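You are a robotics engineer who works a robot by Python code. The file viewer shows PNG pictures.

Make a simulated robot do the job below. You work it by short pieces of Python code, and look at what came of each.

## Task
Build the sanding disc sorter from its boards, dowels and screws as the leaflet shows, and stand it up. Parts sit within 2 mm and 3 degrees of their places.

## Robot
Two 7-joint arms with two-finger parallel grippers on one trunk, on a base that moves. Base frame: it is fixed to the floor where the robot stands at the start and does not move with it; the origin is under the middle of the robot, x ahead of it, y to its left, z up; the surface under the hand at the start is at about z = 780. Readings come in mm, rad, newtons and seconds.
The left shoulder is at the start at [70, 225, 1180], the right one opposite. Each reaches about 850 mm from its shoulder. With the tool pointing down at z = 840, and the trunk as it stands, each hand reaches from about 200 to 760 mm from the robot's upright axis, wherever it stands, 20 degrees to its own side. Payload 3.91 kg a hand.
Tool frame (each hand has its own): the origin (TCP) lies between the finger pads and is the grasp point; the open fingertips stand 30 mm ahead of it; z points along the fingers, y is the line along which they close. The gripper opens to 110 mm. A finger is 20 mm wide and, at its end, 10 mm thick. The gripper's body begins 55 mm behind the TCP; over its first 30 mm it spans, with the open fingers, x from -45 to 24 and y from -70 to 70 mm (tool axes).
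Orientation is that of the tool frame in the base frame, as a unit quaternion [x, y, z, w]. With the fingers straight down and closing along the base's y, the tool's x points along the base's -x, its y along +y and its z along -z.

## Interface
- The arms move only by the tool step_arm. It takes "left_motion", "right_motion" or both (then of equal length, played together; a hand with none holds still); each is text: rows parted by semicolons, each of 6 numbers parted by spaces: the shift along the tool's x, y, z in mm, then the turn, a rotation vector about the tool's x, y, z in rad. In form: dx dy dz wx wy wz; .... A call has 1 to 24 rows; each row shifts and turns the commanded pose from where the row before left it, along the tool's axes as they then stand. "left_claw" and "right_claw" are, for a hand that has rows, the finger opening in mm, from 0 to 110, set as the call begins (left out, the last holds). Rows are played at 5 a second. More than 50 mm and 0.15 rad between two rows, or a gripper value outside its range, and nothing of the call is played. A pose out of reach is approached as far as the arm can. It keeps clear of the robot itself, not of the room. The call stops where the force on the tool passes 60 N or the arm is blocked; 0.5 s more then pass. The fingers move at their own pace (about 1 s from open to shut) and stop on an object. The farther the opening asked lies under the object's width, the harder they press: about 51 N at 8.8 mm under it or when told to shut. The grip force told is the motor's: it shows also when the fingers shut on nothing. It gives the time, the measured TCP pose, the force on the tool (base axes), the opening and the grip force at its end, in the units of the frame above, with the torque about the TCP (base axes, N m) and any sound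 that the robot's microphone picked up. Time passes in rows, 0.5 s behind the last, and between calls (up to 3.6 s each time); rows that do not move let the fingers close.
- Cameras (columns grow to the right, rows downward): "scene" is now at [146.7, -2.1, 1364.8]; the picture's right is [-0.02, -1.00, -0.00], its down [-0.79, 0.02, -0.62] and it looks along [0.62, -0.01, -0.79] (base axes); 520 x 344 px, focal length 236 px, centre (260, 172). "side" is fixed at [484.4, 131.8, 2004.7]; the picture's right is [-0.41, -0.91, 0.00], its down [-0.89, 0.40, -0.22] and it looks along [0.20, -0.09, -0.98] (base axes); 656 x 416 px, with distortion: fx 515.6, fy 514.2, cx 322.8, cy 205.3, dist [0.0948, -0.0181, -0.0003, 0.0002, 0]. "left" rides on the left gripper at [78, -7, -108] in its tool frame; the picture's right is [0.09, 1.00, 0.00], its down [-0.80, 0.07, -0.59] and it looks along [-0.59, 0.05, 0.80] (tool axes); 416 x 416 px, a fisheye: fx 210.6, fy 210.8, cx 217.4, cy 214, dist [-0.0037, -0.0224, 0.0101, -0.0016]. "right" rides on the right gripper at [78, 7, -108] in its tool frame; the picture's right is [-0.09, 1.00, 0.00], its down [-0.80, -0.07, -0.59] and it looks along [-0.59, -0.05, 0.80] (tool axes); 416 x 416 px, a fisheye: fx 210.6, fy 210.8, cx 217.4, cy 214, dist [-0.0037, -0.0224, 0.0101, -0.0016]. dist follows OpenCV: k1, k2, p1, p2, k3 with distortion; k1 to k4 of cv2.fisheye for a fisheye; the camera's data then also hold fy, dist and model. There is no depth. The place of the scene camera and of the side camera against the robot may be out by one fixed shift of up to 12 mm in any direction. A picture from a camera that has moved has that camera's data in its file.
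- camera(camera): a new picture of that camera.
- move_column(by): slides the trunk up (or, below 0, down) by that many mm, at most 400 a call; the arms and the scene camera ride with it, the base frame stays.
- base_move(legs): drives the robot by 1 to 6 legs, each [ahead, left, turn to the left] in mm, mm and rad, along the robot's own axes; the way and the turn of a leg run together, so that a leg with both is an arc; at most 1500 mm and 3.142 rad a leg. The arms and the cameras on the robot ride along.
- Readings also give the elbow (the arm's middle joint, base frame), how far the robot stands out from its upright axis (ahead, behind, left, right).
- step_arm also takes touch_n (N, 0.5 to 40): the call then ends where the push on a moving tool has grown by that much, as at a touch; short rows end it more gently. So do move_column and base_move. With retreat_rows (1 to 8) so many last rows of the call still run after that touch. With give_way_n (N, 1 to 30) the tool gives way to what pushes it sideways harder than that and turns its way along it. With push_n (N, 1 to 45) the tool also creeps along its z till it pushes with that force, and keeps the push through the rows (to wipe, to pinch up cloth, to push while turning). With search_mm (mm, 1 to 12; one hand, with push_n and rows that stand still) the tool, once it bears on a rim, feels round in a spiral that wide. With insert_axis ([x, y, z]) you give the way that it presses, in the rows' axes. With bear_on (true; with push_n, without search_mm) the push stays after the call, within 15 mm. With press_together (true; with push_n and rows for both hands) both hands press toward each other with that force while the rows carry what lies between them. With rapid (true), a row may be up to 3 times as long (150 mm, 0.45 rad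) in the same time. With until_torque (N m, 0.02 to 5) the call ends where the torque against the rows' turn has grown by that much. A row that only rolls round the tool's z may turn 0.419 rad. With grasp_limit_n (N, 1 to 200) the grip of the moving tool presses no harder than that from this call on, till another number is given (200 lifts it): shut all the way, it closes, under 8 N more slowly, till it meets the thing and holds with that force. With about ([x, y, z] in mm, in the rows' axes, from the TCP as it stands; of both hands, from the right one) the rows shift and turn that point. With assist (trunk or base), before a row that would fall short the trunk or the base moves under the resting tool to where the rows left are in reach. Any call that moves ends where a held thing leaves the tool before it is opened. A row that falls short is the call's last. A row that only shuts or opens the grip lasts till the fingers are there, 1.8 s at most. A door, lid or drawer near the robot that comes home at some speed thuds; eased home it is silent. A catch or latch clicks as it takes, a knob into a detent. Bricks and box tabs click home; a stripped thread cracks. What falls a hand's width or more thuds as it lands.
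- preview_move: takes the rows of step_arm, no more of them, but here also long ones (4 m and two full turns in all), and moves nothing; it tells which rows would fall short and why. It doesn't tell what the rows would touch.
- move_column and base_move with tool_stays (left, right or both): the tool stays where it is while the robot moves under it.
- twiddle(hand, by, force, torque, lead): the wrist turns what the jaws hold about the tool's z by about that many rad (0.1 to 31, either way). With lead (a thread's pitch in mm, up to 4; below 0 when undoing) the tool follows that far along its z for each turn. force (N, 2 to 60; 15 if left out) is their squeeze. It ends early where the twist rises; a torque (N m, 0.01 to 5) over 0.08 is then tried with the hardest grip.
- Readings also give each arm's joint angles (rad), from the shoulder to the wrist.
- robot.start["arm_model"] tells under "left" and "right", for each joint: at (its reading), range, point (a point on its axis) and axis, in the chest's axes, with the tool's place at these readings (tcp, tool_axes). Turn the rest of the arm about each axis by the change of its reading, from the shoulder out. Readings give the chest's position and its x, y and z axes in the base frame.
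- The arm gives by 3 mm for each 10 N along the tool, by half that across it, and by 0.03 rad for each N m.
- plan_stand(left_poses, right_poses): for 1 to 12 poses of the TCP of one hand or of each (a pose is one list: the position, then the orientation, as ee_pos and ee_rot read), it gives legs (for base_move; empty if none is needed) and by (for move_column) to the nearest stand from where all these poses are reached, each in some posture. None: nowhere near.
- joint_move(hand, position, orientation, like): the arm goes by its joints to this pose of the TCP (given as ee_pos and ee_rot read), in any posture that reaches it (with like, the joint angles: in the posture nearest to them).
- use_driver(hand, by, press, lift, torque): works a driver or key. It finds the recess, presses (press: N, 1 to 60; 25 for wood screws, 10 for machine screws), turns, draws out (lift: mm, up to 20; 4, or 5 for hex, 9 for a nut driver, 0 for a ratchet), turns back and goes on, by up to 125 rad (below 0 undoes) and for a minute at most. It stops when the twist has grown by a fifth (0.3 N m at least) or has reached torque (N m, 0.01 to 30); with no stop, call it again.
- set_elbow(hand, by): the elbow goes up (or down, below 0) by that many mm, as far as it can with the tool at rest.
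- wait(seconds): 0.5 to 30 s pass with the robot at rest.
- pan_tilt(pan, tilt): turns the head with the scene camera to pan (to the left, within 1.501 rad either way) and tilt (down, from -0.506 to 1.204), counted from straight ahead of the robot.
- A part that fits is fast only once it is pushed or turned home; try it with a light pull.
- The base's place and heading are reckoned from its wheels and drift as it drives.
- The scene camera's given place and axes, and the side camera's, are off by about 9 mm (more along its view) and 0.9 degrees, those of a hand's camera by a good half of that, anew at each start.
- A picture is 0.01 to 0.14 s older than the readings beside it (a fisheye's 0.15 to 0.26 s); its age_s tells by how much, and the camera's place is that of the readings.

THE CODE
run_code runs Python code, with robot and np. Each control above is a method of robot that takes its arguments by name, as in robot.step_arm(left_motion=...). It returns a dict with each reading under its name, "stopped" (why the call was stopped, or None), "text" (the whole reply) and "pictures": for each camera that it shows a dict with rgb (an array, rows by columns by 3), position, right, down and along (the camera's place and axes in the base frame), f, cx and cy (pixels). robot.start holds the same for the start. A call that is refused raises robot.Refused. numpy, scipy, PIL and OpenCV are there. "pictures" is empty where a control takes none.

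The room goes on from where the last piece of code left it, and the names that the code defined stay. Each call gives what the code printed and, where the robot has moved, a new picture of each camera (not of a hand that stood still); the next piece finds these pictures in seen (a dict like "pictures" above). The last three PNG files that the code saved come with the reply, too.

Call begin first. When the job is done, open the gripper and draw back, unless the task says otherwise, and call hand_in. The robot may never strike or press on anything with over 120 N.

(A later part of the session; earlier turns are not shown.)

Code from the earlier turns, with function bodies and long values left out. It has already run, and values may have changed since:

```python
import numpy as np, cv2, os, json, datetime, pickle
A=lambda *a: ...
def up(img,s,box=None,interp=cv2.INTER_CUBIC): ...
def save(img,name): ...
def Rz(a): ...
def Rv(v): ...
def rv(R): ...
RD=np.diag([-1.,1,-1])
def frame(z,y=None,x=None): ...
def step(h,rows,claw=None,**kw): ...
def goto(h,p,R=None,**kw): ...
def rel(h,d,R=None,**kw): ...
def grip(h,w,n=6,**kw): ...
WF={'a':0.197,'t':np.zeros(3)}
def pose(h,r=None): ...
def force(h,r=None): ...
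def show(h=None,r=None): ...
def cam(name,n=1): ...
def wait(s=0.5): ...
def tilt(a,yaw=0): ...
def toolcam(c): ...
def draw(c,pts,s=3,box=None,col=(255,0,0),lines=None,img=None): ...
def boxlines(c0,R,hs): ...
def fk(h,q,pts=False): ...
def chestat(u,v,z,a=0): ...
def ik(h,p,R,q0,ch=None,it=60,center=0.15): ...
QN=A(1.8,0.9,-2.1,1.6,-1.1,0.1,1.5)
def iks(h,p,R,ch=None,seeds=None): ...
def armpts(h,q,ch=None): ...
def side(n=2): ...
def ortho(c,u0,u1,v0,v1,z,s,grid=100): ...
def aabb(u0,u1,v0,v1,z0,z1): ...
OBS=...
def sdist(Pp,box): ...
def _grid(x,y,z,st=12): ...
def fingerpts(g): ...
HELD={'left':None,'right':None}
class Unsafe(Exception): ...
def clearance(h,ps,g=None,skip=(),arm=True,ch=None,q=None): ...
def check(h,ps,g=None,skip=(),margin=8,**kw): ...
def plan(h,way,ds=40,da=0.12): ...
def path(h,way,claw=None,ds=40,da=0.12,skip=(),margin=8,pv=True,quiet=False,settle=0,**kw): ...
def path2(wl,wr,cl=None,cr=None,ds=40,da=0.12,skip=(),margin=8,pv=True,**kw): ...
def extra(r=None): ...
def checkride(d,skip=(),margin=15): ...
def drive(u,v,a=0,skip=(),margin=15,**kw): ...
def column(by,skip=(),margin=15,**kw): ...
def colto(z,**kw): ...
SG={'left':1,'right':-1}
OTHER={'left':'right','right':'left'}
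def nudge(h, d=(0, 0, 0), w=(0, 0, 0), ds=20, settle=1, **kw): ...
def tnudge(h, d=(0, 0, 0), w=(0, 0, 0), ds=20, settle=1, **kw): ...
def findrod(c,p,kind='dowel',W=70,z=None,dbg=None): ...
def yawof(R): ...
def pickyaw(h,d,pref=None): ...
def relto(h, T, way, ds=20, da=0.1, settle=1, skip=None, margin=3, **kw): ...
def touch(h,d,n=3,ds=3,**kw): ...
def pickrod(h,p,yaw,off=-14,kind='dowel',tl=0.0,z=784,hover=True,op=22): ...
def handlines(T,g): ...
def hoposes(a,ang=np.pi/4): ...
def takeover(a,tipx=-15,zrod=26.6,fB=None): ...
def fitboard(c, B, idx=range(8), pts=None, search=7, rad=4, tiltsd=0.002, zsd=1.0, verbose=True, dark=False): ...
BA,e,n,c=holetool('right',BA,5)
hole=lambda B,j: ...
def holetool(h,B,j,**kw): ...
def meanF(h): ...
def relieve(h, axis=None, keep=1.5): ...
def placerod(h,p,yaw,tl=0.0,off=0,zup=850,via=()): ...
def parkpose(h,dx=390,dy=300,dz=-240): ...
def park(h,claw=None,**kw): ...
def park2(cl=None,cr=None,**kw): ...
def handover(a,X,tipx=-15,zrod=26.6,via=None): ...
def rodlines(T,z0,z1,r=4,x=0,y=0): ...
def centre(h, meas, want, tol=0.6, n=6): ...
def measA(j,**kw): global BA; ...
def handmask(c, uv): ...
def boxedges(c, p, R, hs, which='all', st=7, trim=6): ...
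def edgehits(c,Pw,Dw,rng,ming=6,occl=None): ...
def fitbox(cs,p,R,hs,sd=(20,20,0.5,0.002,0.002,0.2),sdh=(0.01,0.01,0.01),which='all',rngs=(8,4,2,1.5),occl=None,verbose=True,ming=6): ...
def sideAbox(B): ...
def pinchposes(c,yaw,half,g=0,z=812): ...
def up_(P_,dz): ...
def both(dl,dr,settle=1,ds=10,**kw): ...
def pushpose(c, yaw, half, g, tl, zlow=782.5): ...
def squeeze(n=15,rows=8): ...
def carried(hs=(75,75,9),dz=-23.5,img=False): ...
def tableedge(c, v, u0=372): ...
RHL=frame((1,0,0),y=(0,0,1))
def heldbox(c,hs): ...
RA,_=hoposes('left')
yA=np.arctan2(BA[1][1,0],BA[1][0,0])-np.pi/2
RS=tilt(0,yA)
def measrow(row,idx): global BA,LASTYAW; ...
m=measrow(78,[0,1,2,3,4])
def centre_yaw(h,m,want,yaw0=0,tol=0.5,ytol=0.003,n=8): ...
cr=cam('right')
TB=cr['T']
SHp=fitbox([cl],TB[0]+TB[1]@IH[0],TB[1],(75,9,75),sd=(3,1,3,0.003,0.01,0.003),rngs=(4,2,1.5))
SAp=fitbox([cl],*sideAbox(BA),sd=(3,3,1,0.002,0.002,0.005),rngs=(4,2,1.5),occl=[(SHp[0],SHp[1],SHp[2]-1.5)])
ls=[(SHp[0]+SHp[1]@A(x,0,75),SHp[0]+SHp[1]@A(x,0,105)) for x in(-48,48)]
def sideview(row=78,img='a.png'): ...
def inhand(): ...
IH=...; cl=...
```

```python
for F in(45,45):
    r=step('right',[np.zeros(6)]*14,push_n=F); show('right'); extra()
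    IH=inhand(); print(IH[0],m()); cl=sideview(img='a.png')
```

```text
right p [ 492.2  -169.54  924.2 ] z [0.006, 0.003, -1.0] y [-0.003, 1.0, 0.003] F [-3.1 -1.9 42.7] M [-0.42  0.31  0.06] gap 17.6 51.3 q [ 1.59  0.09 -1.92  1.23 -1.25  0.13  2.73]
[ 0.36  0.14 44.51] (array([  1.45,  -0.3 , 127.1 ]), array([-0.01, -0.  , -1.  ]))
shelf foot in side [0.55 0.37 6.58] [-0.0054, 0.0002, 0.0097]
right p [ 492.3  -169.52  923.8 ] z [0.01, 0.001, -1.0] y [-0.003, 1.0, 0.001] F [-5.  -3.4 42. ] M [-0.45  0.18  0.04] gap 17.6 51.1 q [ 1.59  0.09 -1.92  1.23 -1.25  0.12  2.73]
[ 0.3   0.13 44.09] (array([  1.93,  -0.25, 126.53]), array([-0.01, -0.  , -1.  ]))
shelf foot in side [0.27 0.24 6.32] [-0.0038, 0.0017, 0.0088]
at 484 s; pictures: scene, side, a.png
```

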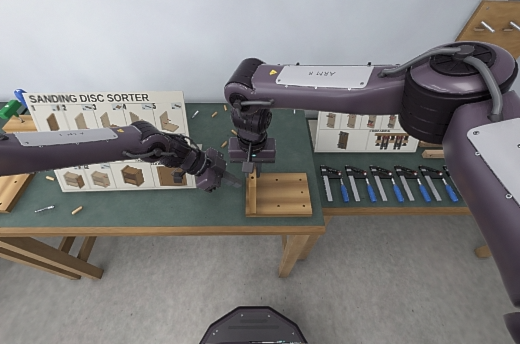

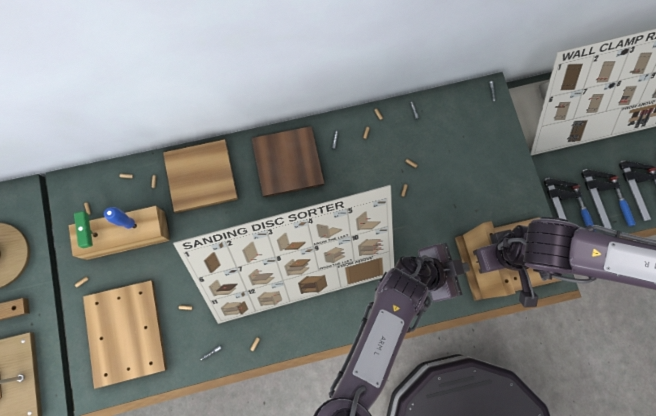

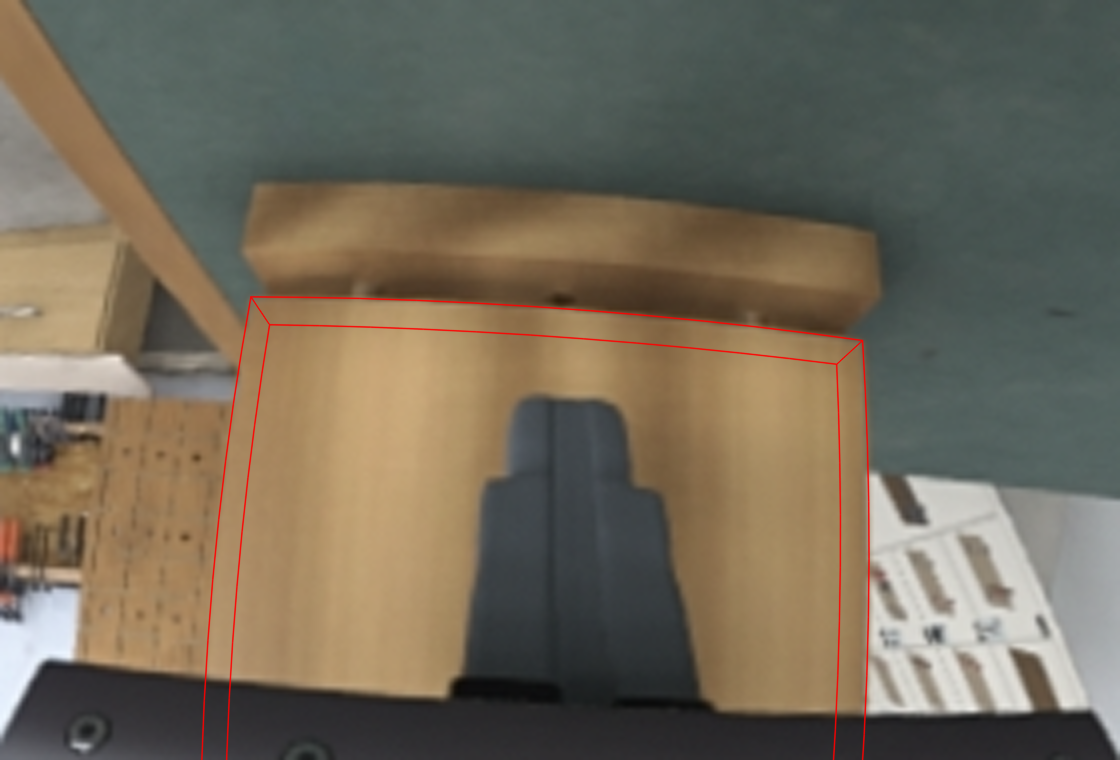

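```python
print(relieve('right')); grip('right',40,n=4); HELD['right']=None
tnudge('right',(0,0,-85),settle=2)
c=cam('right',2); BA=fitboard(c,BA,idx=[0,1,2,3,4])
def shelfbox(B,row,g=0): return (B[0]+B[1]@A(row,0,75+g),B[1],A(9,75,75))
OBS['sideA']=sideAbox(BA); OBS['sh1']=shelfbox(BA,78,6)
def segdist(a0,a1,b0,b1):
    t=np.linspace(0,1,15)[:,None]; Pa=a0+t*(a1-a0); Pb=b0+t*(b1-b0)
    return np.linalg.norm(Pa[:,None]-Pb[None],axis=2).min()
def armgap(ql,qr,ch=None):
    Jl,Jr=armpts('left',ql,ch),armpts('right',qr,ch)
    return min(segdist(Jl[i],Jl[i+1],Jr[j],Jr[j+1]) for i in(3,4,5) for j in(3,4,5))
def pressposes(top,d,front,sp=60,tl=0.15):
    # d: bench direction of the edge (towards the back); contact at the fingertips' outer edge
    y=np.arctan2(d[1],d[0]); back=OTHER[front]
    Rf=tilt(tl,y); Rb=tilt(tl,y-SG[back]*np.pi)
    return {front:(top-d*sp-Rf@A(10,0,30),Rf),back:(top+d*sp-Rb@A(10,0,30),Rb)}
top=BA[0]+BA[1]@A(78,0,156.3); d=-BA[1][:,1]
for hd in(0,-0.3,-0.5,-0.7,0.3,0.5,0.7):
  for dist in(450,520):
    bp=top[:2]-dist*A(np.cos(hd),np.sin(hd)); ch=chestat(bp[0],bp[1],1300,hd)
    pp=pressposes(top,d,'right' if hd<=0 else 'left'); sl,sr=iks('left',*pp['left'],ch),iks('right',*pp['right'],ch)
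    if sl and sr: print(hd,dist,bp,sl[0],sr[0],round(armgap(sl[0][0],sr[0][0],ch)))
    else: print(hd,dist,'none',len(sl),len(sr))
```

```text
[1.49 1.73 4.1 ]
board [ 492.09 -246.7   797.24] yaw 1.5691 normal [0.0006, -0.0034, 1.0] holes [0, 1, 2, 3, 4] px 0.04
0 450 [  42.32 -169.24] (array([ 1.76,  0.01, -2.11,  1.22, -1.19,  0.51, -0.36]), 0.28) (array([ 2.06,  0.03, -2.24,  1.95, -0.85,  0.1 , -2.87]), 0.13) 134
0 520 [ -27.68 -169.24] (array([ 1.68, -0.23, -2.31,  0.69, -1.22,  0.77, -0.61]), 0.17) (array([ 0.3 , -0.06, -0.62,  1.78,  0.13, -1.94,  0.51]), 0.06) 111
-0.3 450 [ 62.42 -36.25] (array([ 1.76,  0.11, -2.07,  1.31, -1.16,  0.46, -0.06]), 0.3) (array([ 1.66,  0.33, -1.85,  1.94, -1.27, -0.15,  2.87]), 0.13) 139
-0.3 520 [ -4.46 -15.57] (array([ 1.69, -0.1 , -2.19,  0.82, -1.22,  0.65, -0.32]), 0.24) (array([ 1.65,  0.3 , -1.85,  1.69, -1.24, -0.08,  2.66]), 0.23) 112
-0.5 450 [97.41 46.51] (array([ 1.75,  0.18, -2.05,  1.38, -1.15,  0.41,  0.14]), 0.32) (array([ 1.68,  0.38, -1.87,  1.96, -1.22, -0.13,  2.63]), 0.25) 149
-0.5 520 [35.97 80.07] (array([ 1.7 , -0.01, -2.12,  0.93, -1.2 ,  0.58, -0.1 ]), 0.26) (array([ 1.67,  0.34, -1.87,  1.7 , -1.2 , -0.05,  2.43]), 0.27) 135
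-0.7 450 [148.14 120.66] (array([ 1.75,  0.25, -2.02,  1.45, -1.14,  0.36,  0.35]), 0.33) (array([ 1.69,  0.43, -1.89,  1.96, -1.18, -0.1 ,  2.38]), 0.29) 150
-0.7 520 [ 94.6  165.76] (array([ 1.7 ,  0.08, -2.08,  1.04, -1.18,  0.51,  0.13]), 0.29) (array([ 1.68,  0.38, -1.89,  1.7 , -1.16, -0.02,  2.19]), 0.31) 148
0.3 450 [  62.42 -302.22] (array([ 1.66,  0.33, -1.85,  1.94, -1.27, -0.15,  2.86]), 0.14) (array([ 1.76,  0.11, -2.07,  1.31, -1.16,  0.46, -0.06]), 0.3) 140
0.3 520 [  -4.46 -322.91] (array([ 1.65,  0.3 , -1.85,  1.69, -1.24, -0.08,  2.65]), 0.23) (array([ 1.69, -0.1 , -2.18,  0.82, -1.22,  0.65, -0.32]), 0.24) 113
0.5 450 [  97.41 -384.98] (array([ 1.68,  0.38, -1.87,  1.96, -1.22, -0.13,  2.62]), 0.25) (array([ 1.75,  0.18, -2.05,  1.38, -1.15,  0.41,  0.14]), 0.32) 149
0.5 520 [  35.97 -418.54] (array([ 1.67,  0.34, -1.87,  1.7 , -1.2 , -0.05,  2.42]), 0.27) (array([ 1.7 , -0.  , -2.12,  0.93, -1.2 ,  0.58, -0.09]), 0.26) 136
0.7 450 [ 148.14 -459.13] (array([ 1.69,  0.43, -1.89,  1.96, -1.18, -0.1 ,  2.38]), 0.29) (array([ 1.75,  0.25, -2.02,  1.45, -1.14,  0.36,  0.35]), 0.33) 150
0.7 520 [  94.6  -504.23] (array([ 1.68,  0.38, -1.89,  1.7 , -1.16, -0.01,  2.19]), 0.31) (array([ 1.7 ,  0.08, -2.08,  1.05, -1.18,  0.51,  0.13]), 0.29) 148
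at 491 s; pictures: scene, right, side
```

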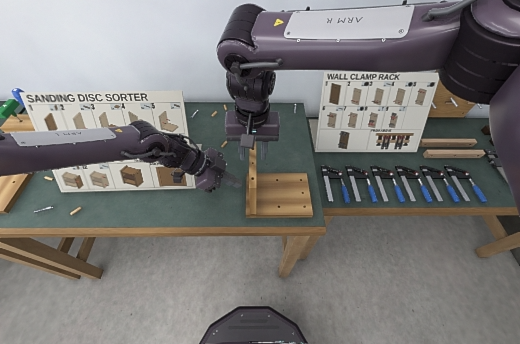

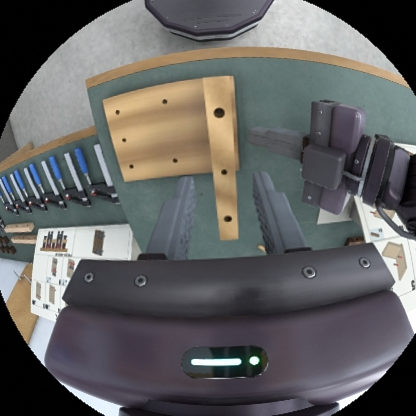

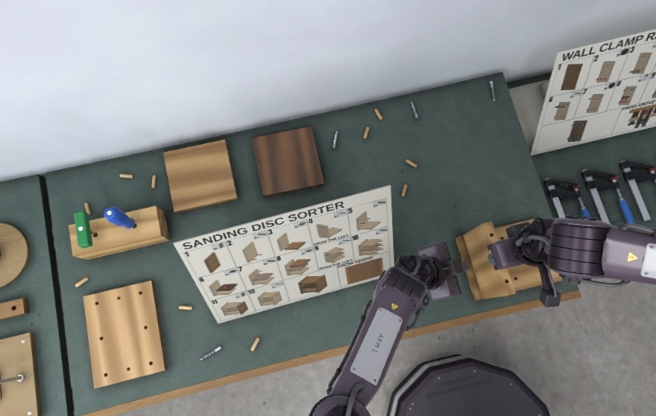

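```python
def gapview(row,g,img=None,h='left'):
    cl=cam(h,2)
    SAp=fitbox([cl],*sideAbox(BA),sd=(3,3,1,0.002,0.002,0.005),rngs=(5,3,2,1.5),occl=[(lambda b:(b[0],b[1],b[2]-1.5))(shelfbox(BA,row,g))],verbose=False)
    B=(SAp[0]+SAp[1][:,2]*9,SAp[1])
    S=fitbox([cl],*shelfbox(B,row,g),sd=(0.1,1,4,0.03,0.003,0.002),rngs=(3,2,1.5),verbose=False,ming=3)
    f=[B[1].T@(S[0]+S[1]@A(0,y,-75)-B[0]) for y in(48,-48)]
    print('gap front/back',round(f[0][2],2),round(f[1][2],2),'along',round(f[0][1]-48,2))
    if img: save(draw(cl,None,4,(80,80,360,270),lines=boxlines(*S)),img)
    return (f[0][2]+f[1][2])/2
g=gapview(78,6.3)
grip('right',0,n=5)
for y in(58,-58,58,-58):
    top=BA[0]+BA[1]@A(78,y,150+g)
    path('right',[(top+A(0,0,42),tilt(0,0.25))],skip=('fing-sh1',),ds=25,settle=1)
    touch('right',(0,0,-18),4,ds=2)
    step('right',[np.zeros(6)]*12,push_n=45); print(y,force('right')); extra()
    g=gapview(78,g,'a.png'); relieve('right'); nudge('right',(0,0,12))
```

```text
gap front/back 6.02 6.21 along 0.15
58 [-5.47 -3.74 45.1 ]
gap front/back 5.25 6.14 along 0.1
-58 [ 0.41 -2.57 44.3 ]
gap front/back 5.25 4.74 along 0.13
58 [-7.71 -3.27 44.1 ]
gap front/back 4.16 4.7 along 0.11
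-58 [ 0.47 -1.33 44.4 ]
gap front/back 4.16 3.72 along 0.02
at 533 s; pictures: scene, right, side, a.png
```

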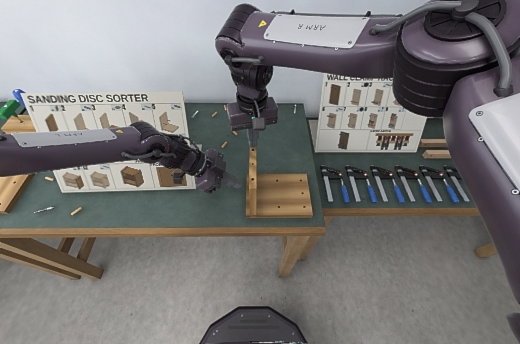

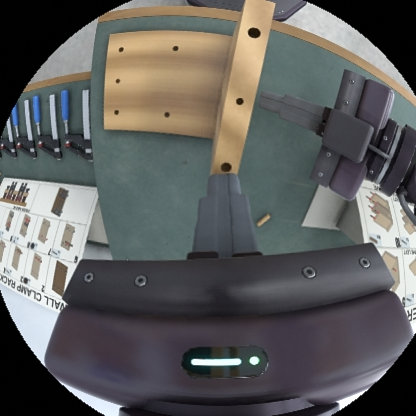

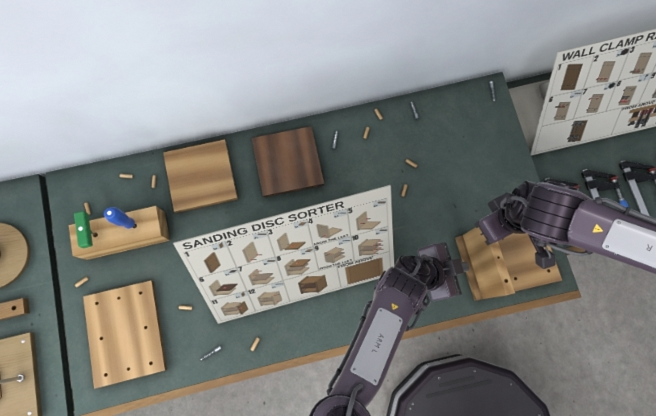

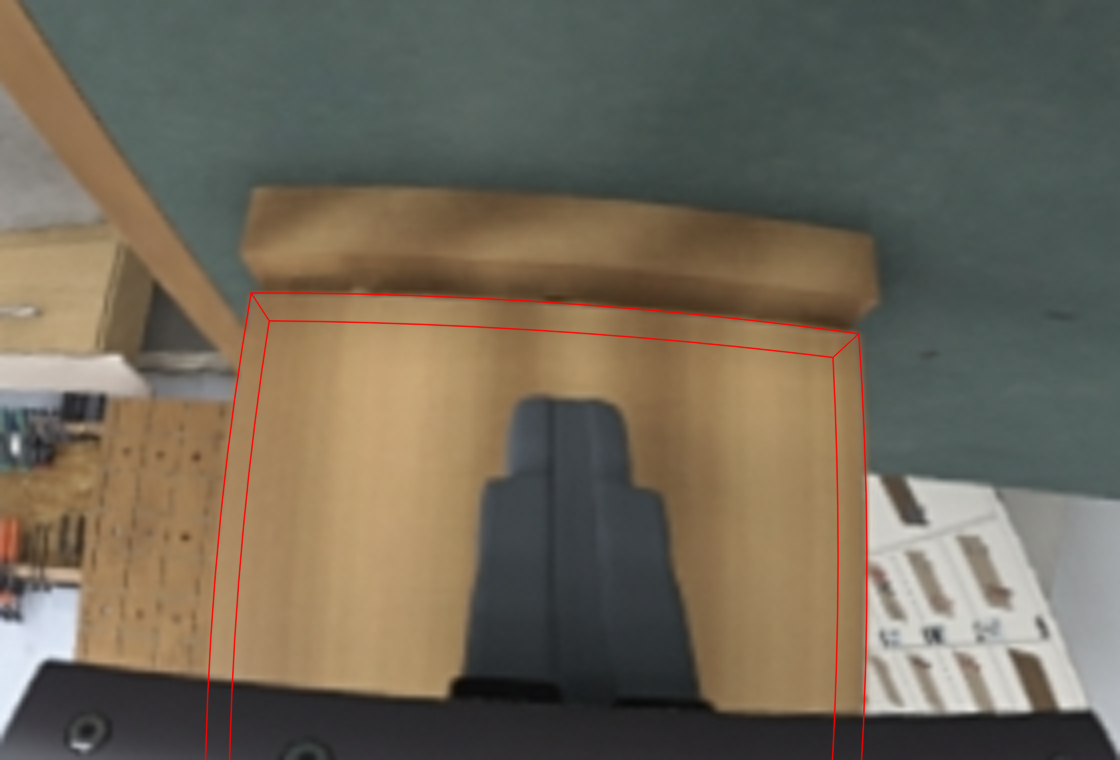

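```python
def rock(row,g,n,key,yy=62,F=45,yaw=0.25):
    for k in range(n):
        y=yy*(-1)**k
        top=BA[0]+BA[1]@A(row,y,150+g)
        path('right',[(top+A(0,0,39),tilt(0,yaw))],skip=('fing-'+key,),ds=30,settle=1)
        touch('right',(0,0,-16),4,ds=2.5)
        step('right',[np.zeros(6)]*12,push_n=F); print(y,force('right').round(0),end=' '); extra()
        g=gapview(row,g,'a.png'); relieve('right'); nudge('right',(0,0,12))
    return g
g=rock(78,g,12,'sh1')
```

```text
62 [-11.  -5.  45.] gap front/back 3.25 3.84 along 0.2
-62 [-0. -0. 44.] gap front/back 2.93 2.48 along 0.23
62 [-7. -4. 44.] gap front/back 1.95 2.46 along 0.14
-62 [-2. -1. 43.] gap front/back 2.0 1.6 along 0.07
62 [-7. -4. 44.] gap front/back 1.09 1.55 along 0.14
-62 [-2. -2. 45.] gap front/back 1.11 0.81 along 0.1
62 [-8. -4. 46.] gap front/back 0.15 0.73 along -0.09
-62 [-2. -1. 45.] gap front/back 0.14 0.31 along -0.21
62 [-5. -5. 44.] gap front/back -0.22 0.36 along 0.03
-62 [-4. -2. 44.] gap front/back -0.22 0.23 along -0.12
62 [-5. -5. 45.] gap front/back -0.24 0.28 along 0.01
-62 [-3. -2. 45.] gap front/back -0.2 0.29 along -0.15
at 647 s; pictures: scene, right, side, a.png
```

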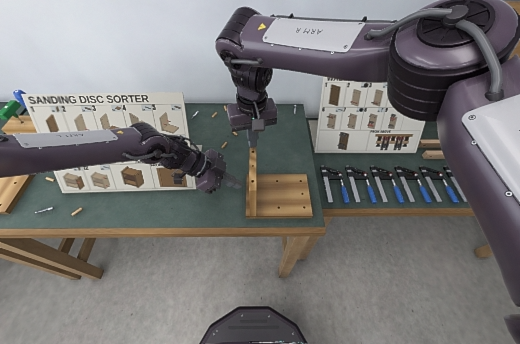

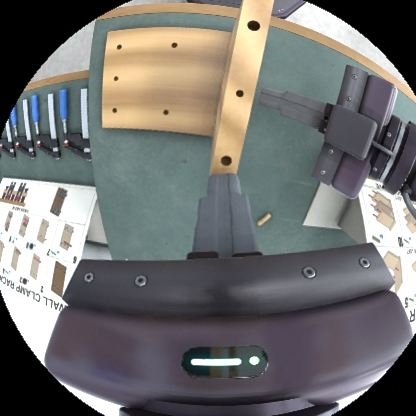

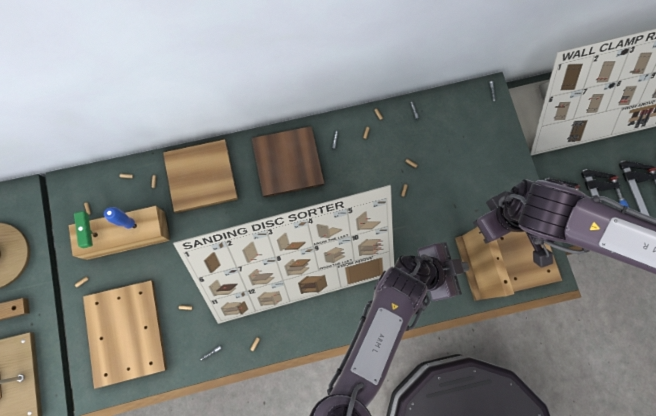

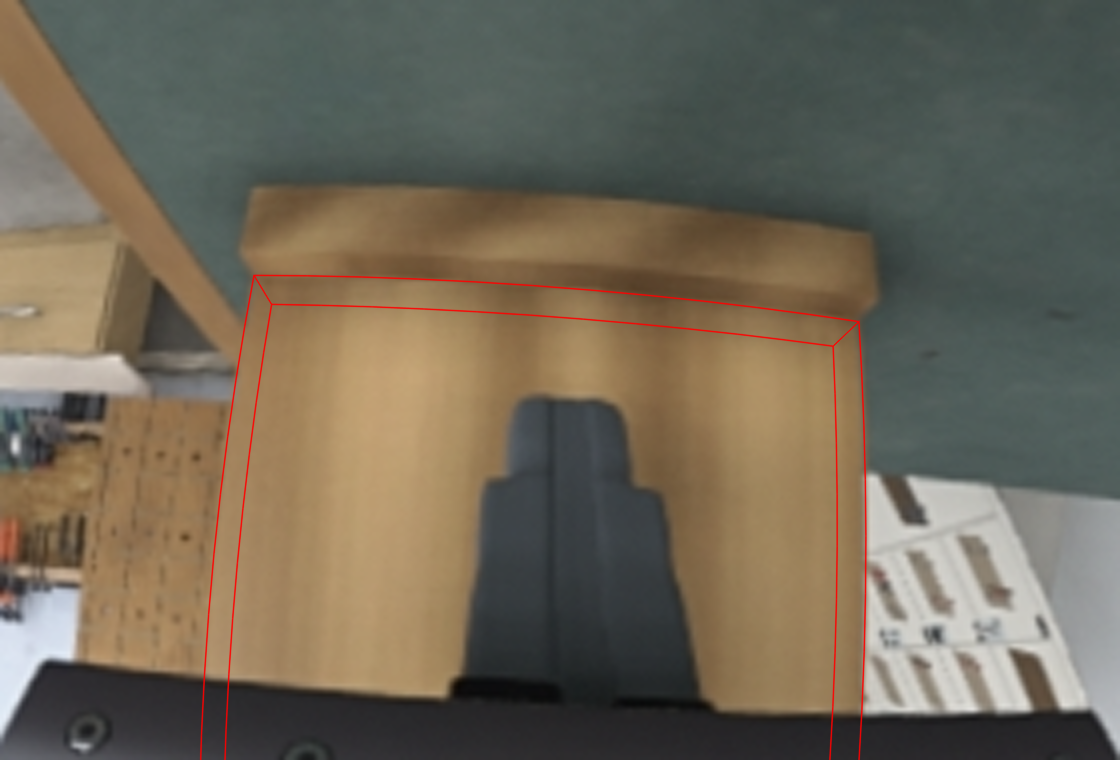

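```python
OBS['sh1']=shelfbox(BA,78,0)
rel('right',(0,0,50)); path('left',[(A(450,-20,960),None)])
park2(40,22)
drive(-20,640,0)
goto('right',A(447,460,850),tilt(0,1.88),claw=22,settle=2); show('right')
c=cam('right',3); f=findrod(c,(443,467),'screw',W=90,dbg='a.png'); print(f and {k:v for k,v in f.items() if k!='im'})
if f: save(up(f['im'],2),'a.png')
```

```text
right p [449.23 459.62 850.1 ] z [0.002, -0.001, -1.0] y [-0.953, -0.303, -0.001] F [ 0.4 -0.8 -0.6] M [-0.04 -0.04  0.  ] gap 21.9 0.1 q [ 1.63  0.55 -2.21  1.62 -0.95  0.02  0.75]
{'p': array([443.25, 467.41, 784.  ]), 'd': array([-0.3 ,  0.95,  0.  ]), 'len': np.float64(49.21862709735416), 'wid': np.float64(6.8332726644705835)}
at 661 s; pictures: scene, right, left, side, a.png
```

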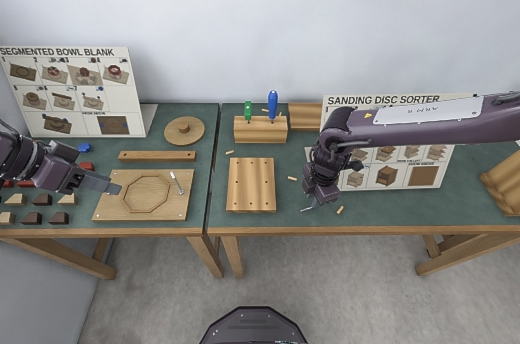

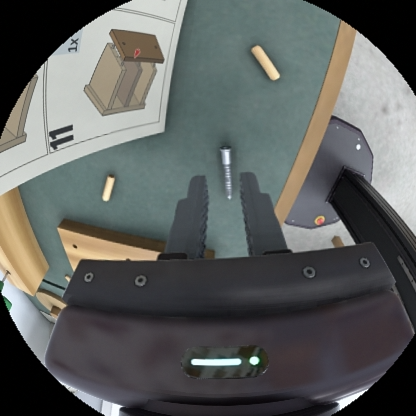

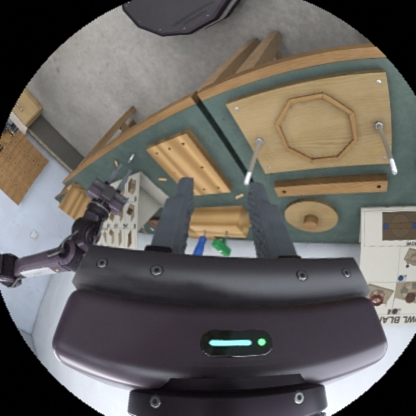

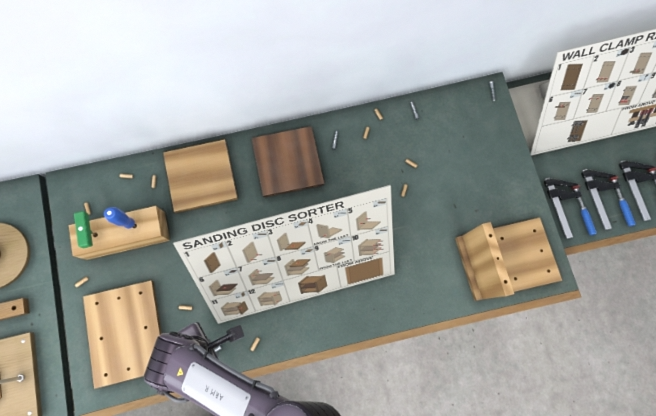

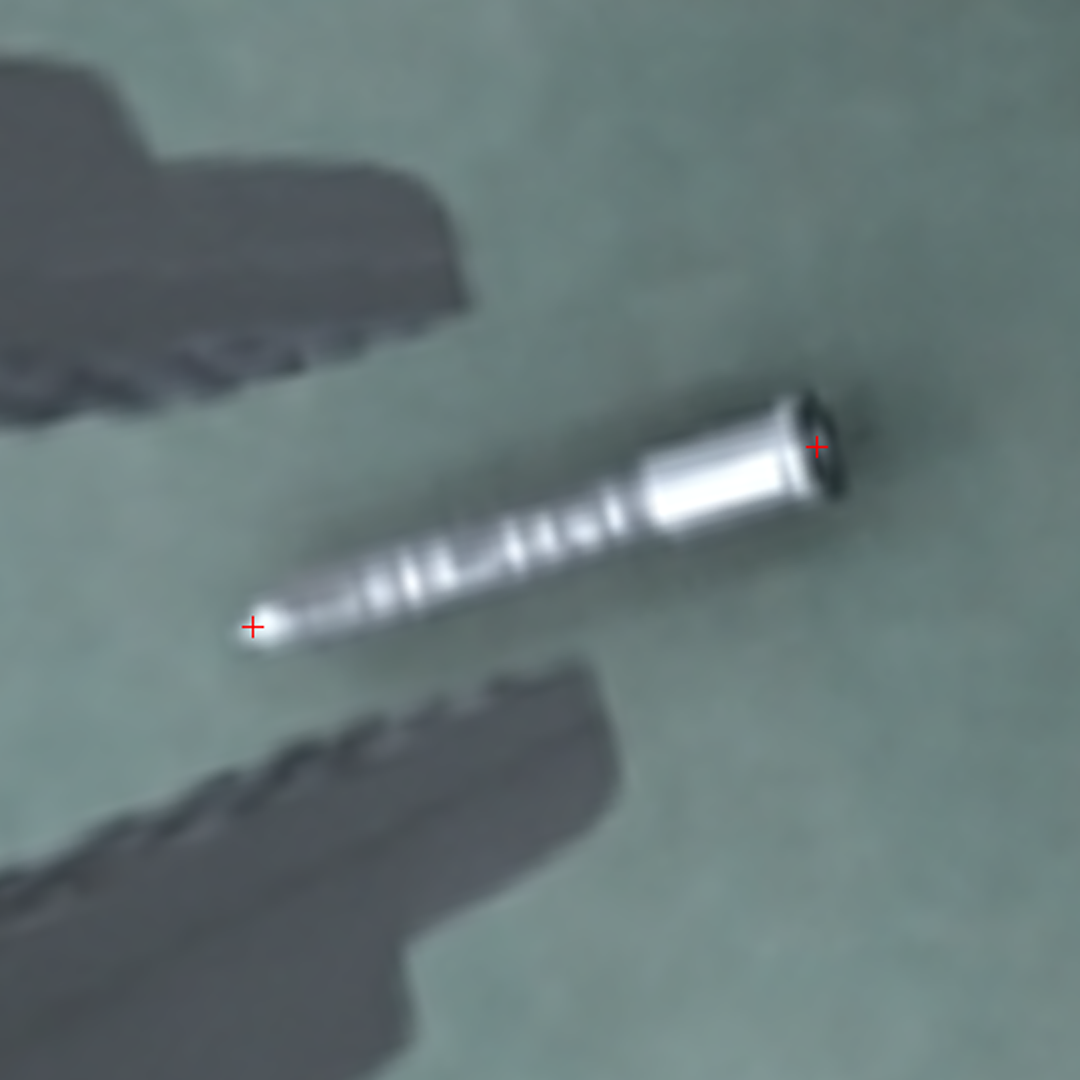

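```python
f=pickrod('right',(443,467),1.88,off=-11,kind='screw',hover=False)
goto('right',A(420,470,950),None)
# show it to the left camera: right hand level, pointing left, camera down first
Rq=frame((0,1,-0.6),x=(0,-0.6,-1)); 
goto('right',A(400,600,1000),Rq,settle=1); show('right')
t=toolcam(cam('right',3)); save(draw(t,[A(14,0,25.6),A(-36,0,27.5)],8,(175,140,275,250)),'a.png')
```

```text
rod at [443.21 467.42 784.  ] yaw 1.88 len 48.9 wid 6.8
touch True -0.1
gap 5.4 5.4 51.0
right p [ 401.14  598.9  1000.9 ] z [0.007, 0.859, -0.511] y [-1.0, 0.006, -0.004] F [-1.2 -0.  -0.6] M [-0.04 -0.02  0.02] gap 5.4 51.6 q [ 1.4   1.02 -1.81  1.99 -0.41  0.38  1.  ]
at 670 s; pictures: scene, right, side, a.png
```

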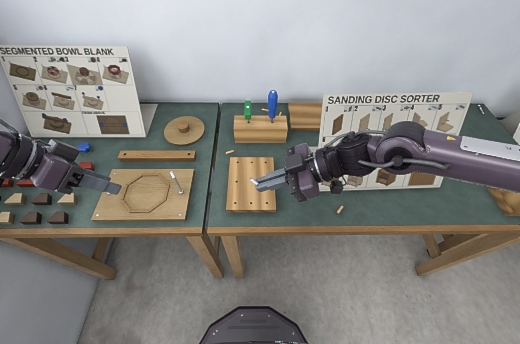

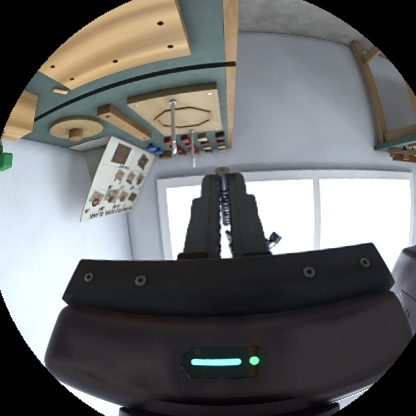

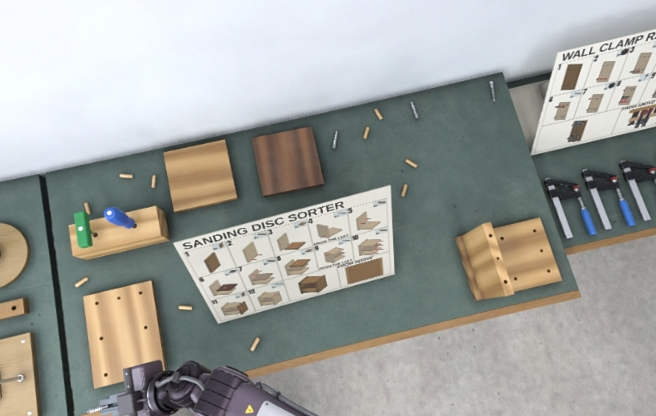

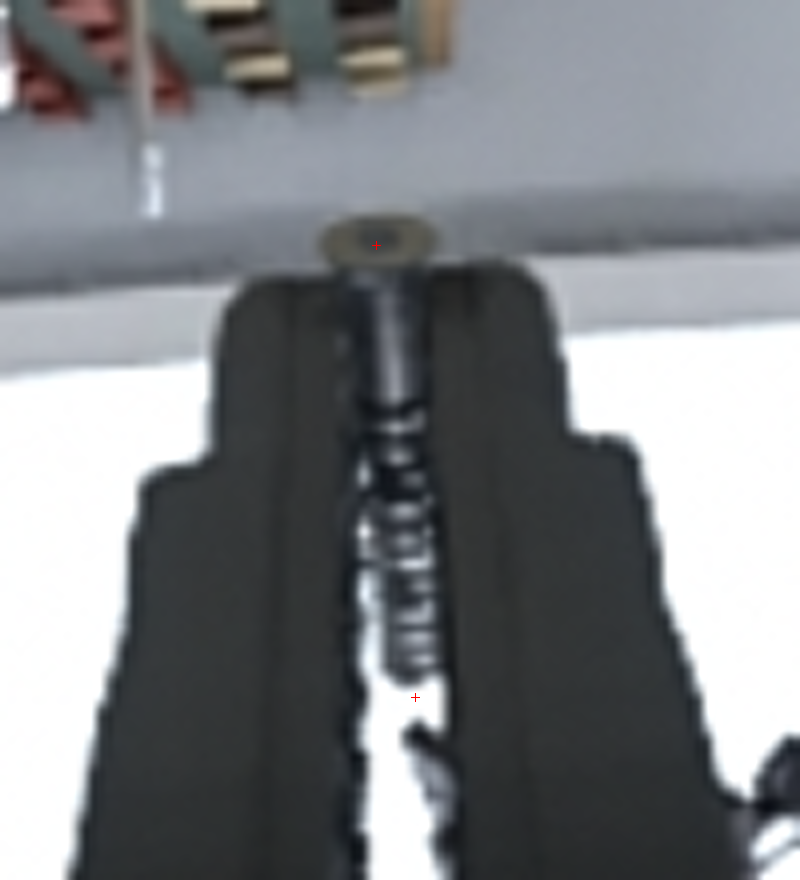

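```python
RUP=frame((1,0,0),x=(0,0,1)); RDN=frame((1,0,0),x=(0,0,-1))
RSC=frame((0,1,0),x=(0,0,1))
sl=[A(0.6,0.6,-1.5,1.5,1.0,-0.5,x) for x in(-2.2,0.9)]+[A(0.1,0.5,-0.8,1.5,0.7,0,x) for x in(-2.4,0.7)]
for bu in(-60,-120,-180):
  for bv in(-200,-300,-400):
    for cz in(1220,1300):
        ch=chestat(bu,bv,cz)
        o=[iks('left',A(460,-169,850),RUP,ch,sl[::2])[:1],iks('left',A(430,-200,878),RDN,ch,sl[1::2])[:1],iks('right',A(460,-200,1090),tilt(0,1.5),ch,[QN])[:1],iks('right',A(460,-227,975),RSC,ch,[A(1.2,1,-1.7,1.9,-0.1,0.3,-2.1)])[:1]]
        print(bu,bv,cz,[(x[0][1] if x else None) for x in o], o[1] and o[1][0][0], o[2] and o[2][0][0])
```

```text
-60 -200 1220 [0.19, 0.4, 0.25, 0.94] [ 0.02  0.13 -1.06  1.58  1.06 -0.03  0.11] [ 2.22  0.03 -2.11  1.35 -1.22  0.74  1.34]
-60 -200 1300 [0.22, 0.36, 0.26, 0.9] [ 0.06  0.06 -1.1   1.24  1.1   0.08  0.35] [ 2.01  0.07 -2.06  1.37 -1.21  0.53  1.36]
-60 -300 1220 [0.26, 0.41, 0.09, 0.94] [ 0.01  0.45 -1.06  1.77  1.06 -0.11  0.28] [ 2.19 -0.31 -2.17  1.02 -1.2   0.91  1.39]
-60 -300 1300 [0.28, 0.39, 0.13, 0.87] [ 0.03  0.35 -1.09  1.44  1.08  0.02  0.47] [ 1.97 -0.27 -2.08  1.03 -1.23  0.65  1.38]
-60 -400 1220 [0.33, 0.37, None, 0.72] [ 0.06  0.78 -1.11  1.84  1.09 -0.17  0.55] []
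-60 -400 1300 [0.33, 0.38, None, 0.61] [ 0.05  0.63 -1.12  1.52  1.09 -0.02  0.67] []
-120 -200 1220 [0.23, 0.37, 0.21, 0.98] [ 0.26  0.14 -1.17  1.41  1.1  -0.19  0.29] [ 2.13 -0.14 -2.26  0.98 -1.26  0.88  1.13]
-120 -200 1300 [0.28, 0.33, 0.21, 0.88] [ 0.29  0.04 -1.24  1.04  1.13 -0.09  0.55] [ 1.94 -0.08 -2.14  1.   -1.26  0.63  1.14]
-120 -300 1220 [0.3, 0.4, None, 0.85] [ 0.26  0.46 -1.18  1.6   1.07 -0.25  0.44] []
-120 -300 1300 [0.32, 0.38, None, 0.7] [ 0.26  0.34 -1.22  1.27  1.09 -0.11  0.62] []
-120 -400 1220 [0.54, 0.66, None, 0.58] [ 0.01  0.62 -0.81  1.72  0.81 -0.12  0.51] []
-120 -400 1300 [0.52, 0.64, None, 0.41] [ 0.03  0.48 -0.84  1.41  0.82  0.07  0.6 ] []
-180 -200 1220 [0.37, 0.43, None, 0.79] [ 0.29  0.02 -0.96  1.25  0.9  -0.1   0.29] []
-180 -200 1300 [0.3, 0.37, None, 0.32] [ 0.5  -0.02 -1.4   0.77  1.1  -0.24  0.79] []
-180 -300 1220 [0.44, 0.66, None, 0.63] [ 0.22  0.29 -0.89  1.46  0.81 -0.14  0.39] []
-180 -300 1300 [0.43, 0.58, None, None] [ 0.23  0.18 -0.89  1.12  0.82  0.07  0.51] []
-180 -400 1220 [0.63, 0.76, None, 0.3] [ 0.16  0.53 -0.79  1.55  0.7  -0.13  0.55] []
-180 -400 1300 [0.61, 0.73, None, None] [ 0.18  0.4  -0.82  1.23  0.73  0.08  0.63] []
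at 670 s; pictures: none, as the robot has not moved
```

```python
goto('right',A(380,380,1040),Rv([0.5,0,0])@tilt(0.1,1.4))
colto(1280)
drive(-200,-230,0)
path('left',[(A(290,-80,930),frame((1,-0.2,-1),x=(0,1,0))),(A(320,-140,880),RHL),(A(340,-168,860),frame((1,0,0),x=(0,1,1.2))),(A(360,-169,852),RUP)],claw=50,settle=2); show()
c=cam('left',2)
S1p=fitbox([c],*shelfbox(BA,78),sd=(8,8,0.5,0.002,0.002,0.02),rngs=(10,5,3,2,1.5))
SAp=fitbox([c],*sideAbox(BA),sd=(8,8,0.5,0.002,0.002,0.02),rngs=(10,5,3,2,1.5),occl=[(S1p[0],S1p[1],S1p[2]-1.5)])
save(draw(c,None,3,(40,20,416,270),lines=boxlines(*S1p)+boxlines(*SAp)),'a.png')
```

```text
left p [ 359.18 -164.68  852.9 ] z [1.0, 0.004, 0.004] y [0.004, -1.0, -0.0] F [-0.1 -0.4  1.1] M [0.05 0.04 0.  ] gap 49.8 0.0 q [ 0.49  0.27 -1.6   1.1   1.27 -0.37 -2.34]
right p [ 197.35 -492.7  1038.7 ] z [0.018, 0.563, -0.826] y [-0.985, 0.152, 0.082] F [-0.7 -0.   0.2] M [ 0.03 -0.    0.01] gap 5.4 50.4 q [ 1.71  1.44 -1.76  2.03 -1.14  0.47  0.84]
base [-201.992, -229.474, -0.013] chest z 1278.9 t 684.5
box [ 483.19 -174.84  873.02] turn [0.0, -0.0054, -0.0] size [ 18. 150. 150.] n 95 med px 0.13 inl 0.97
box [ 482.57 -251.96  788.91] turn [0.0002, -0.001, -0.0025] size [200. 150.  18.] n 102 med px 0.1 inl 0.99
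at 685 s; pictures: scene, right, left, side, a.png
```

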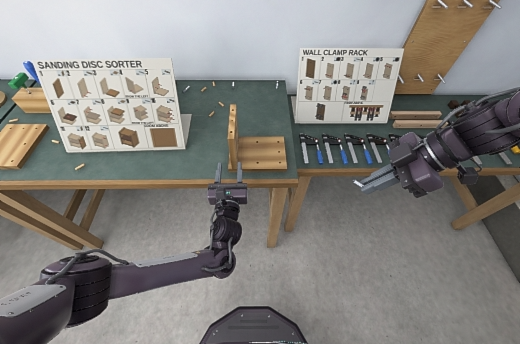

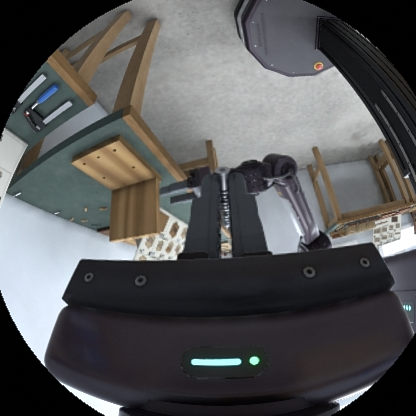

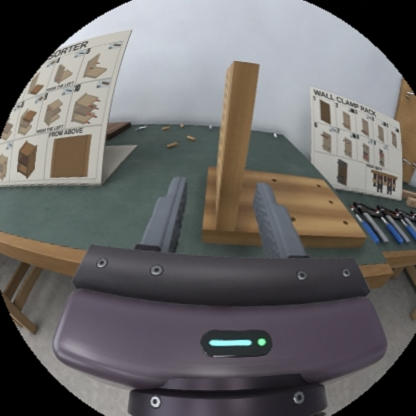

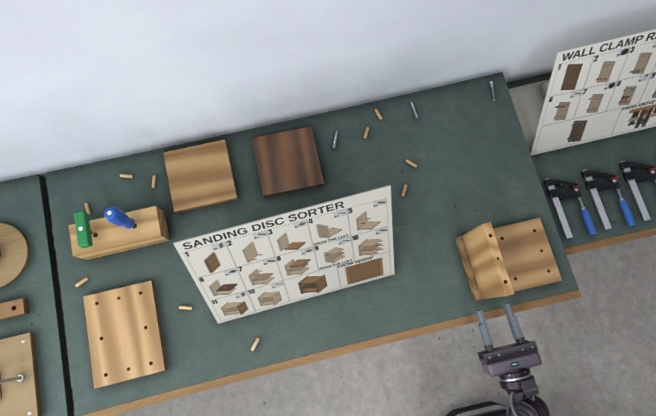

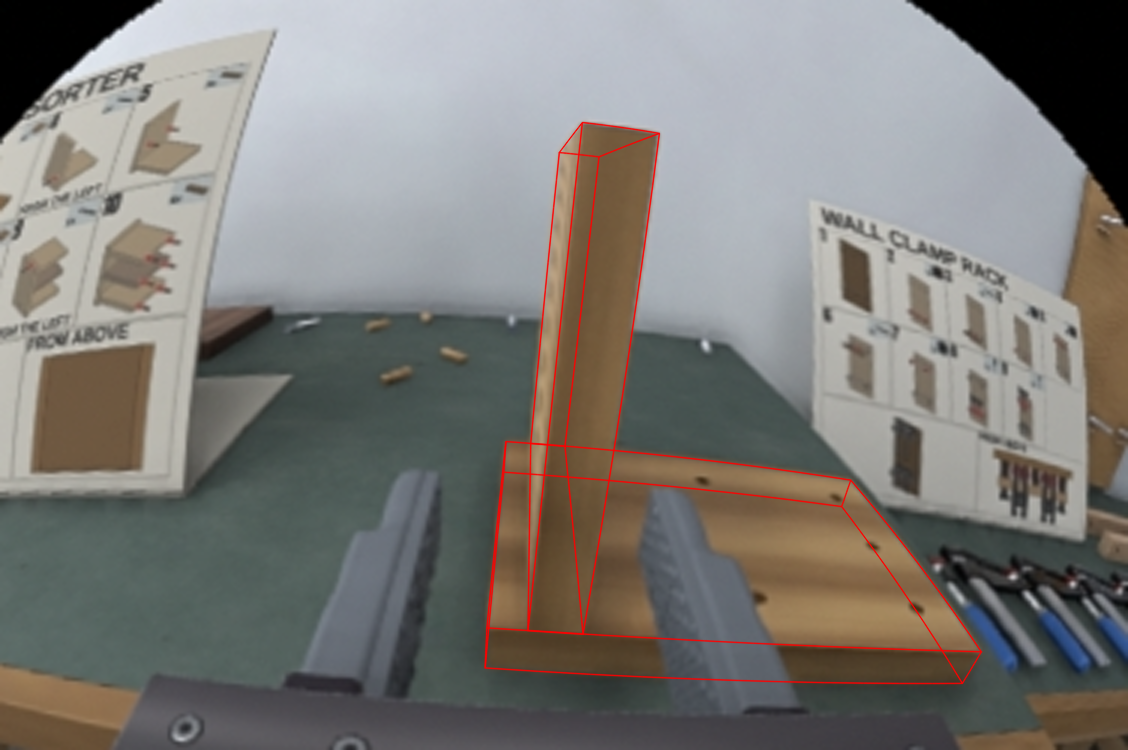

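```python
def reregister(seen_p,seen_yaw,true_p,true_yaw,gyaw=0.7):
    da=(true_yaw-seen_yaw)*gyaw; Rr=Rz(da); s=A(seen_p[0],seen_p[1],0); t=A(true_p[0],true_p[1],0)
    WF['t']=Rr@(WF['t']-s)+t; WF['a']+=da; print('frame shift',t-s,round(da,4))
yawR=lambda R: np.arctan2(R[1,0],R[0,0])
sc=side(3)
St=fitbox([sc],*sideAbox(BA),sd=(8,8,0.1,0.001,0.001,0.02),rngs=(4,2,1.5),occl=[(lambda b:(b[0],b[1],b[2]-1.5))(shelfbox(BA,78))])
reregister(SAp[0],yawR(SAp[1]),St[0],yawR(St[1]))
BA=(A(St[0][0],St[0][1],798),Rz(yawR(St[1]))); OBS['sideA']=sideAbox(BA); OBS['sh1']=shelfbox(BA,78,0)
c=cam('left',2)
S1p=fitbox([c],*shelfbox(BA,78),sd=(8,8,0.5,0.002,0.002,0.02),rngs=(5,3,2,1.5))
yL=yawR(BA[1])-np.pi/2; Rg=Rz(yL)@RUP; pg=A(S1p[0][0],S1p[0][1],850)-Rg[:,2]*30
print(pg,yL)
r=relto('left',c['T'],[(pg-Rg[:,2]*85,Rg),(pg-Rg[:,2]*50,Rg)],ds=15,settle=1)
r=relto('left',cam('left')['T'],[(pg,Rg)],ds=5,touch_n=4); show('left')
grip('left',0,n=7); show('left')
```

```text
box [ 493.52 -242.52  788.25] turn [0.0, -0.0001, 0.0074] size [200. 150.  18.] n 82 med px 0.07 inl 0.93
frame shift [10.94  9.44  0.  ] 0.0069
box [ 493.57 -165.39  873.08] turn [0.0, -0.0089, -0.0005] size [ 18. 150. 150.] n 95 med px 0.13 inl 0.96
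[ 463.57 -165.56  850.  ] 0.005680227009964733
left p [ 463.22 -164.29  850.5 ] z [1.0, 0.001, -0.004] y [0.001, -1.0, -0.001] F [-0.4  0.1 -0.1] M [-0.02 -0.01 -0.02] gap 49.8 0.1 q [ 0.6   0.09 -1.49  0.72  1.02 -0.29 -2.14]
left p [ 462.87 -164.06  850.9 ] z [1.0, 0.007, 0.0] y [0.007, -1.0, 0.001] F [-0.7 -1.  -0.3] M [ 0.02 -0.41  0.11] gap 17.7 50.5 q [ 0.6   0.09 -1.49  0.71  1.03 -0.29 -2.14]
at 690 s; pictures: scene, left, side
```

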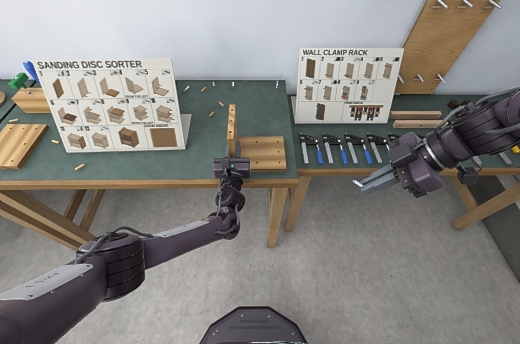

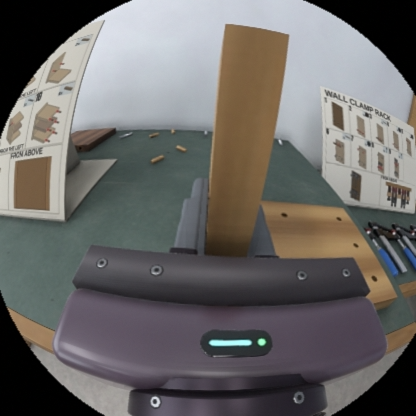

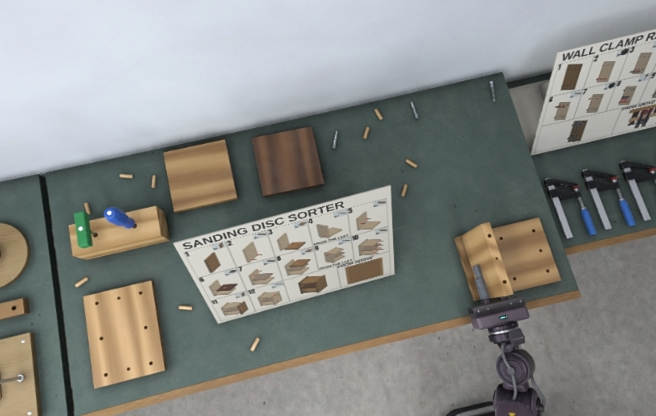

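```python
def intool(h,B): p,R=pose(h); return (R.T@(B[0]-p),R.T@B[1])
def fromtool(h,Bt,T=None): p,R=T or pose(h); return (p+R@Bt[0],R@Bt[1])
BAt=(A(-52,-78*-1,30),None)
p,R=pose('left'); 
# board frame in the tool frame, from the grip: shelf mid-plane = tool y 0
BAt=(A(798-p[2],78,(BA[0]-p)@R[:,2]),RUP.T@Rz(np.pi/2)); print(BAt[0],intool('left',BA)[0])
def boxpts(b): return _grid((-b[2][0],b[2][0]),(-b[2][1],b[2][1]),(-b[2][2],b[2][2]),20)@b[1].T+b[0]
OBS.pop('sideA'); OBS.pop('sh1')
HELD['left']=np.vstack([boxpts(sideAbox(BAt)),boxpts(shelfbox(BAt,78))])
nudge('left',(0,0,15),ds=4); wait(); show('left')
goto('left',A(440,-190,930),None,ds=15,skip=('held-table',)); wait(); show('left')
way=[(A(440,-190,930),Rv([-a,0,0])@RUP) for a in np.linspace(0,np.pi,5)[1:]]
path('left',way[:2],da=0.08); wait(); show('left')
path('left',way[2:],da=0.08); wait(); show('left')
c=cam('left',2); t=toolcam(c)
Sh=fitbox([t],*shelfbox(BAt,78),sd=(0.5,4,4,0.05,0.02,0.02),rngs=(8,4,2,1.5)); print(shelfbox(BAt,78)[0])
save(draw(t,None,3,(40,0,416,270),lines=boxlines(*Sh)),'a.png')
```

```text
[-52.9   78.    30.08] [-53.01  78.6   30.08]
left p [ 462.76 -165.    866.  ] z [1.0, 0.007, 0.001] y [0.007, -1.0, -0.002] F [-0.4 -0.2 -5.8] M [ 0.27  0.18 -0.01] gap 17.7 51.1 q [ 0.63  0.14 -1.53  0.82  1.04 -0.36 -2.17]
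left p [ 438.76 -189.67  930.  ] z [1.0, 0.008, 0.001] y [0.008, -1.0, -0.003] F [-0.1  0.4 -6.9] M [ 0.3   0.19 -0.03] gap 17.7 51.2 q [ 0.66  0.25 -1.54  1.18  1.13 -0.51 -2.4 ]
left p [ 441.5  -189.61  930.3 ] z [1.0, -0.007, -0.007] y [0.007, 0.004, 1.0] F [ 0.1  0.2 -7.3] M [ 0.19  0.21 -0.02] gap 17.7 50.8 q [ 0.42  0.18 -1.12  1.24  0.94 -0.23 -1.07]
left p [ 440.21 -190.29  930.5 ] z [1.0, 0.007, 0.005] y [-0.007, 1.0, 0.005] F [ 0.7 -0.4 -7. ] M [-0.31  0.17 -0.02] gap 17.7 51.5 q [ 0.2   0.   -0.71  1.29  0.71  0.02  0.18]
box [21.43  0.17 28.7 ] turn [0.0034, -0.0082, -0.0011] size [ 18. 150. 150.] n 51 med px 0.2 inl 0.96
[22.1   0.   30.08]
at 705 s; pictures: scene, left, side, a.png
```

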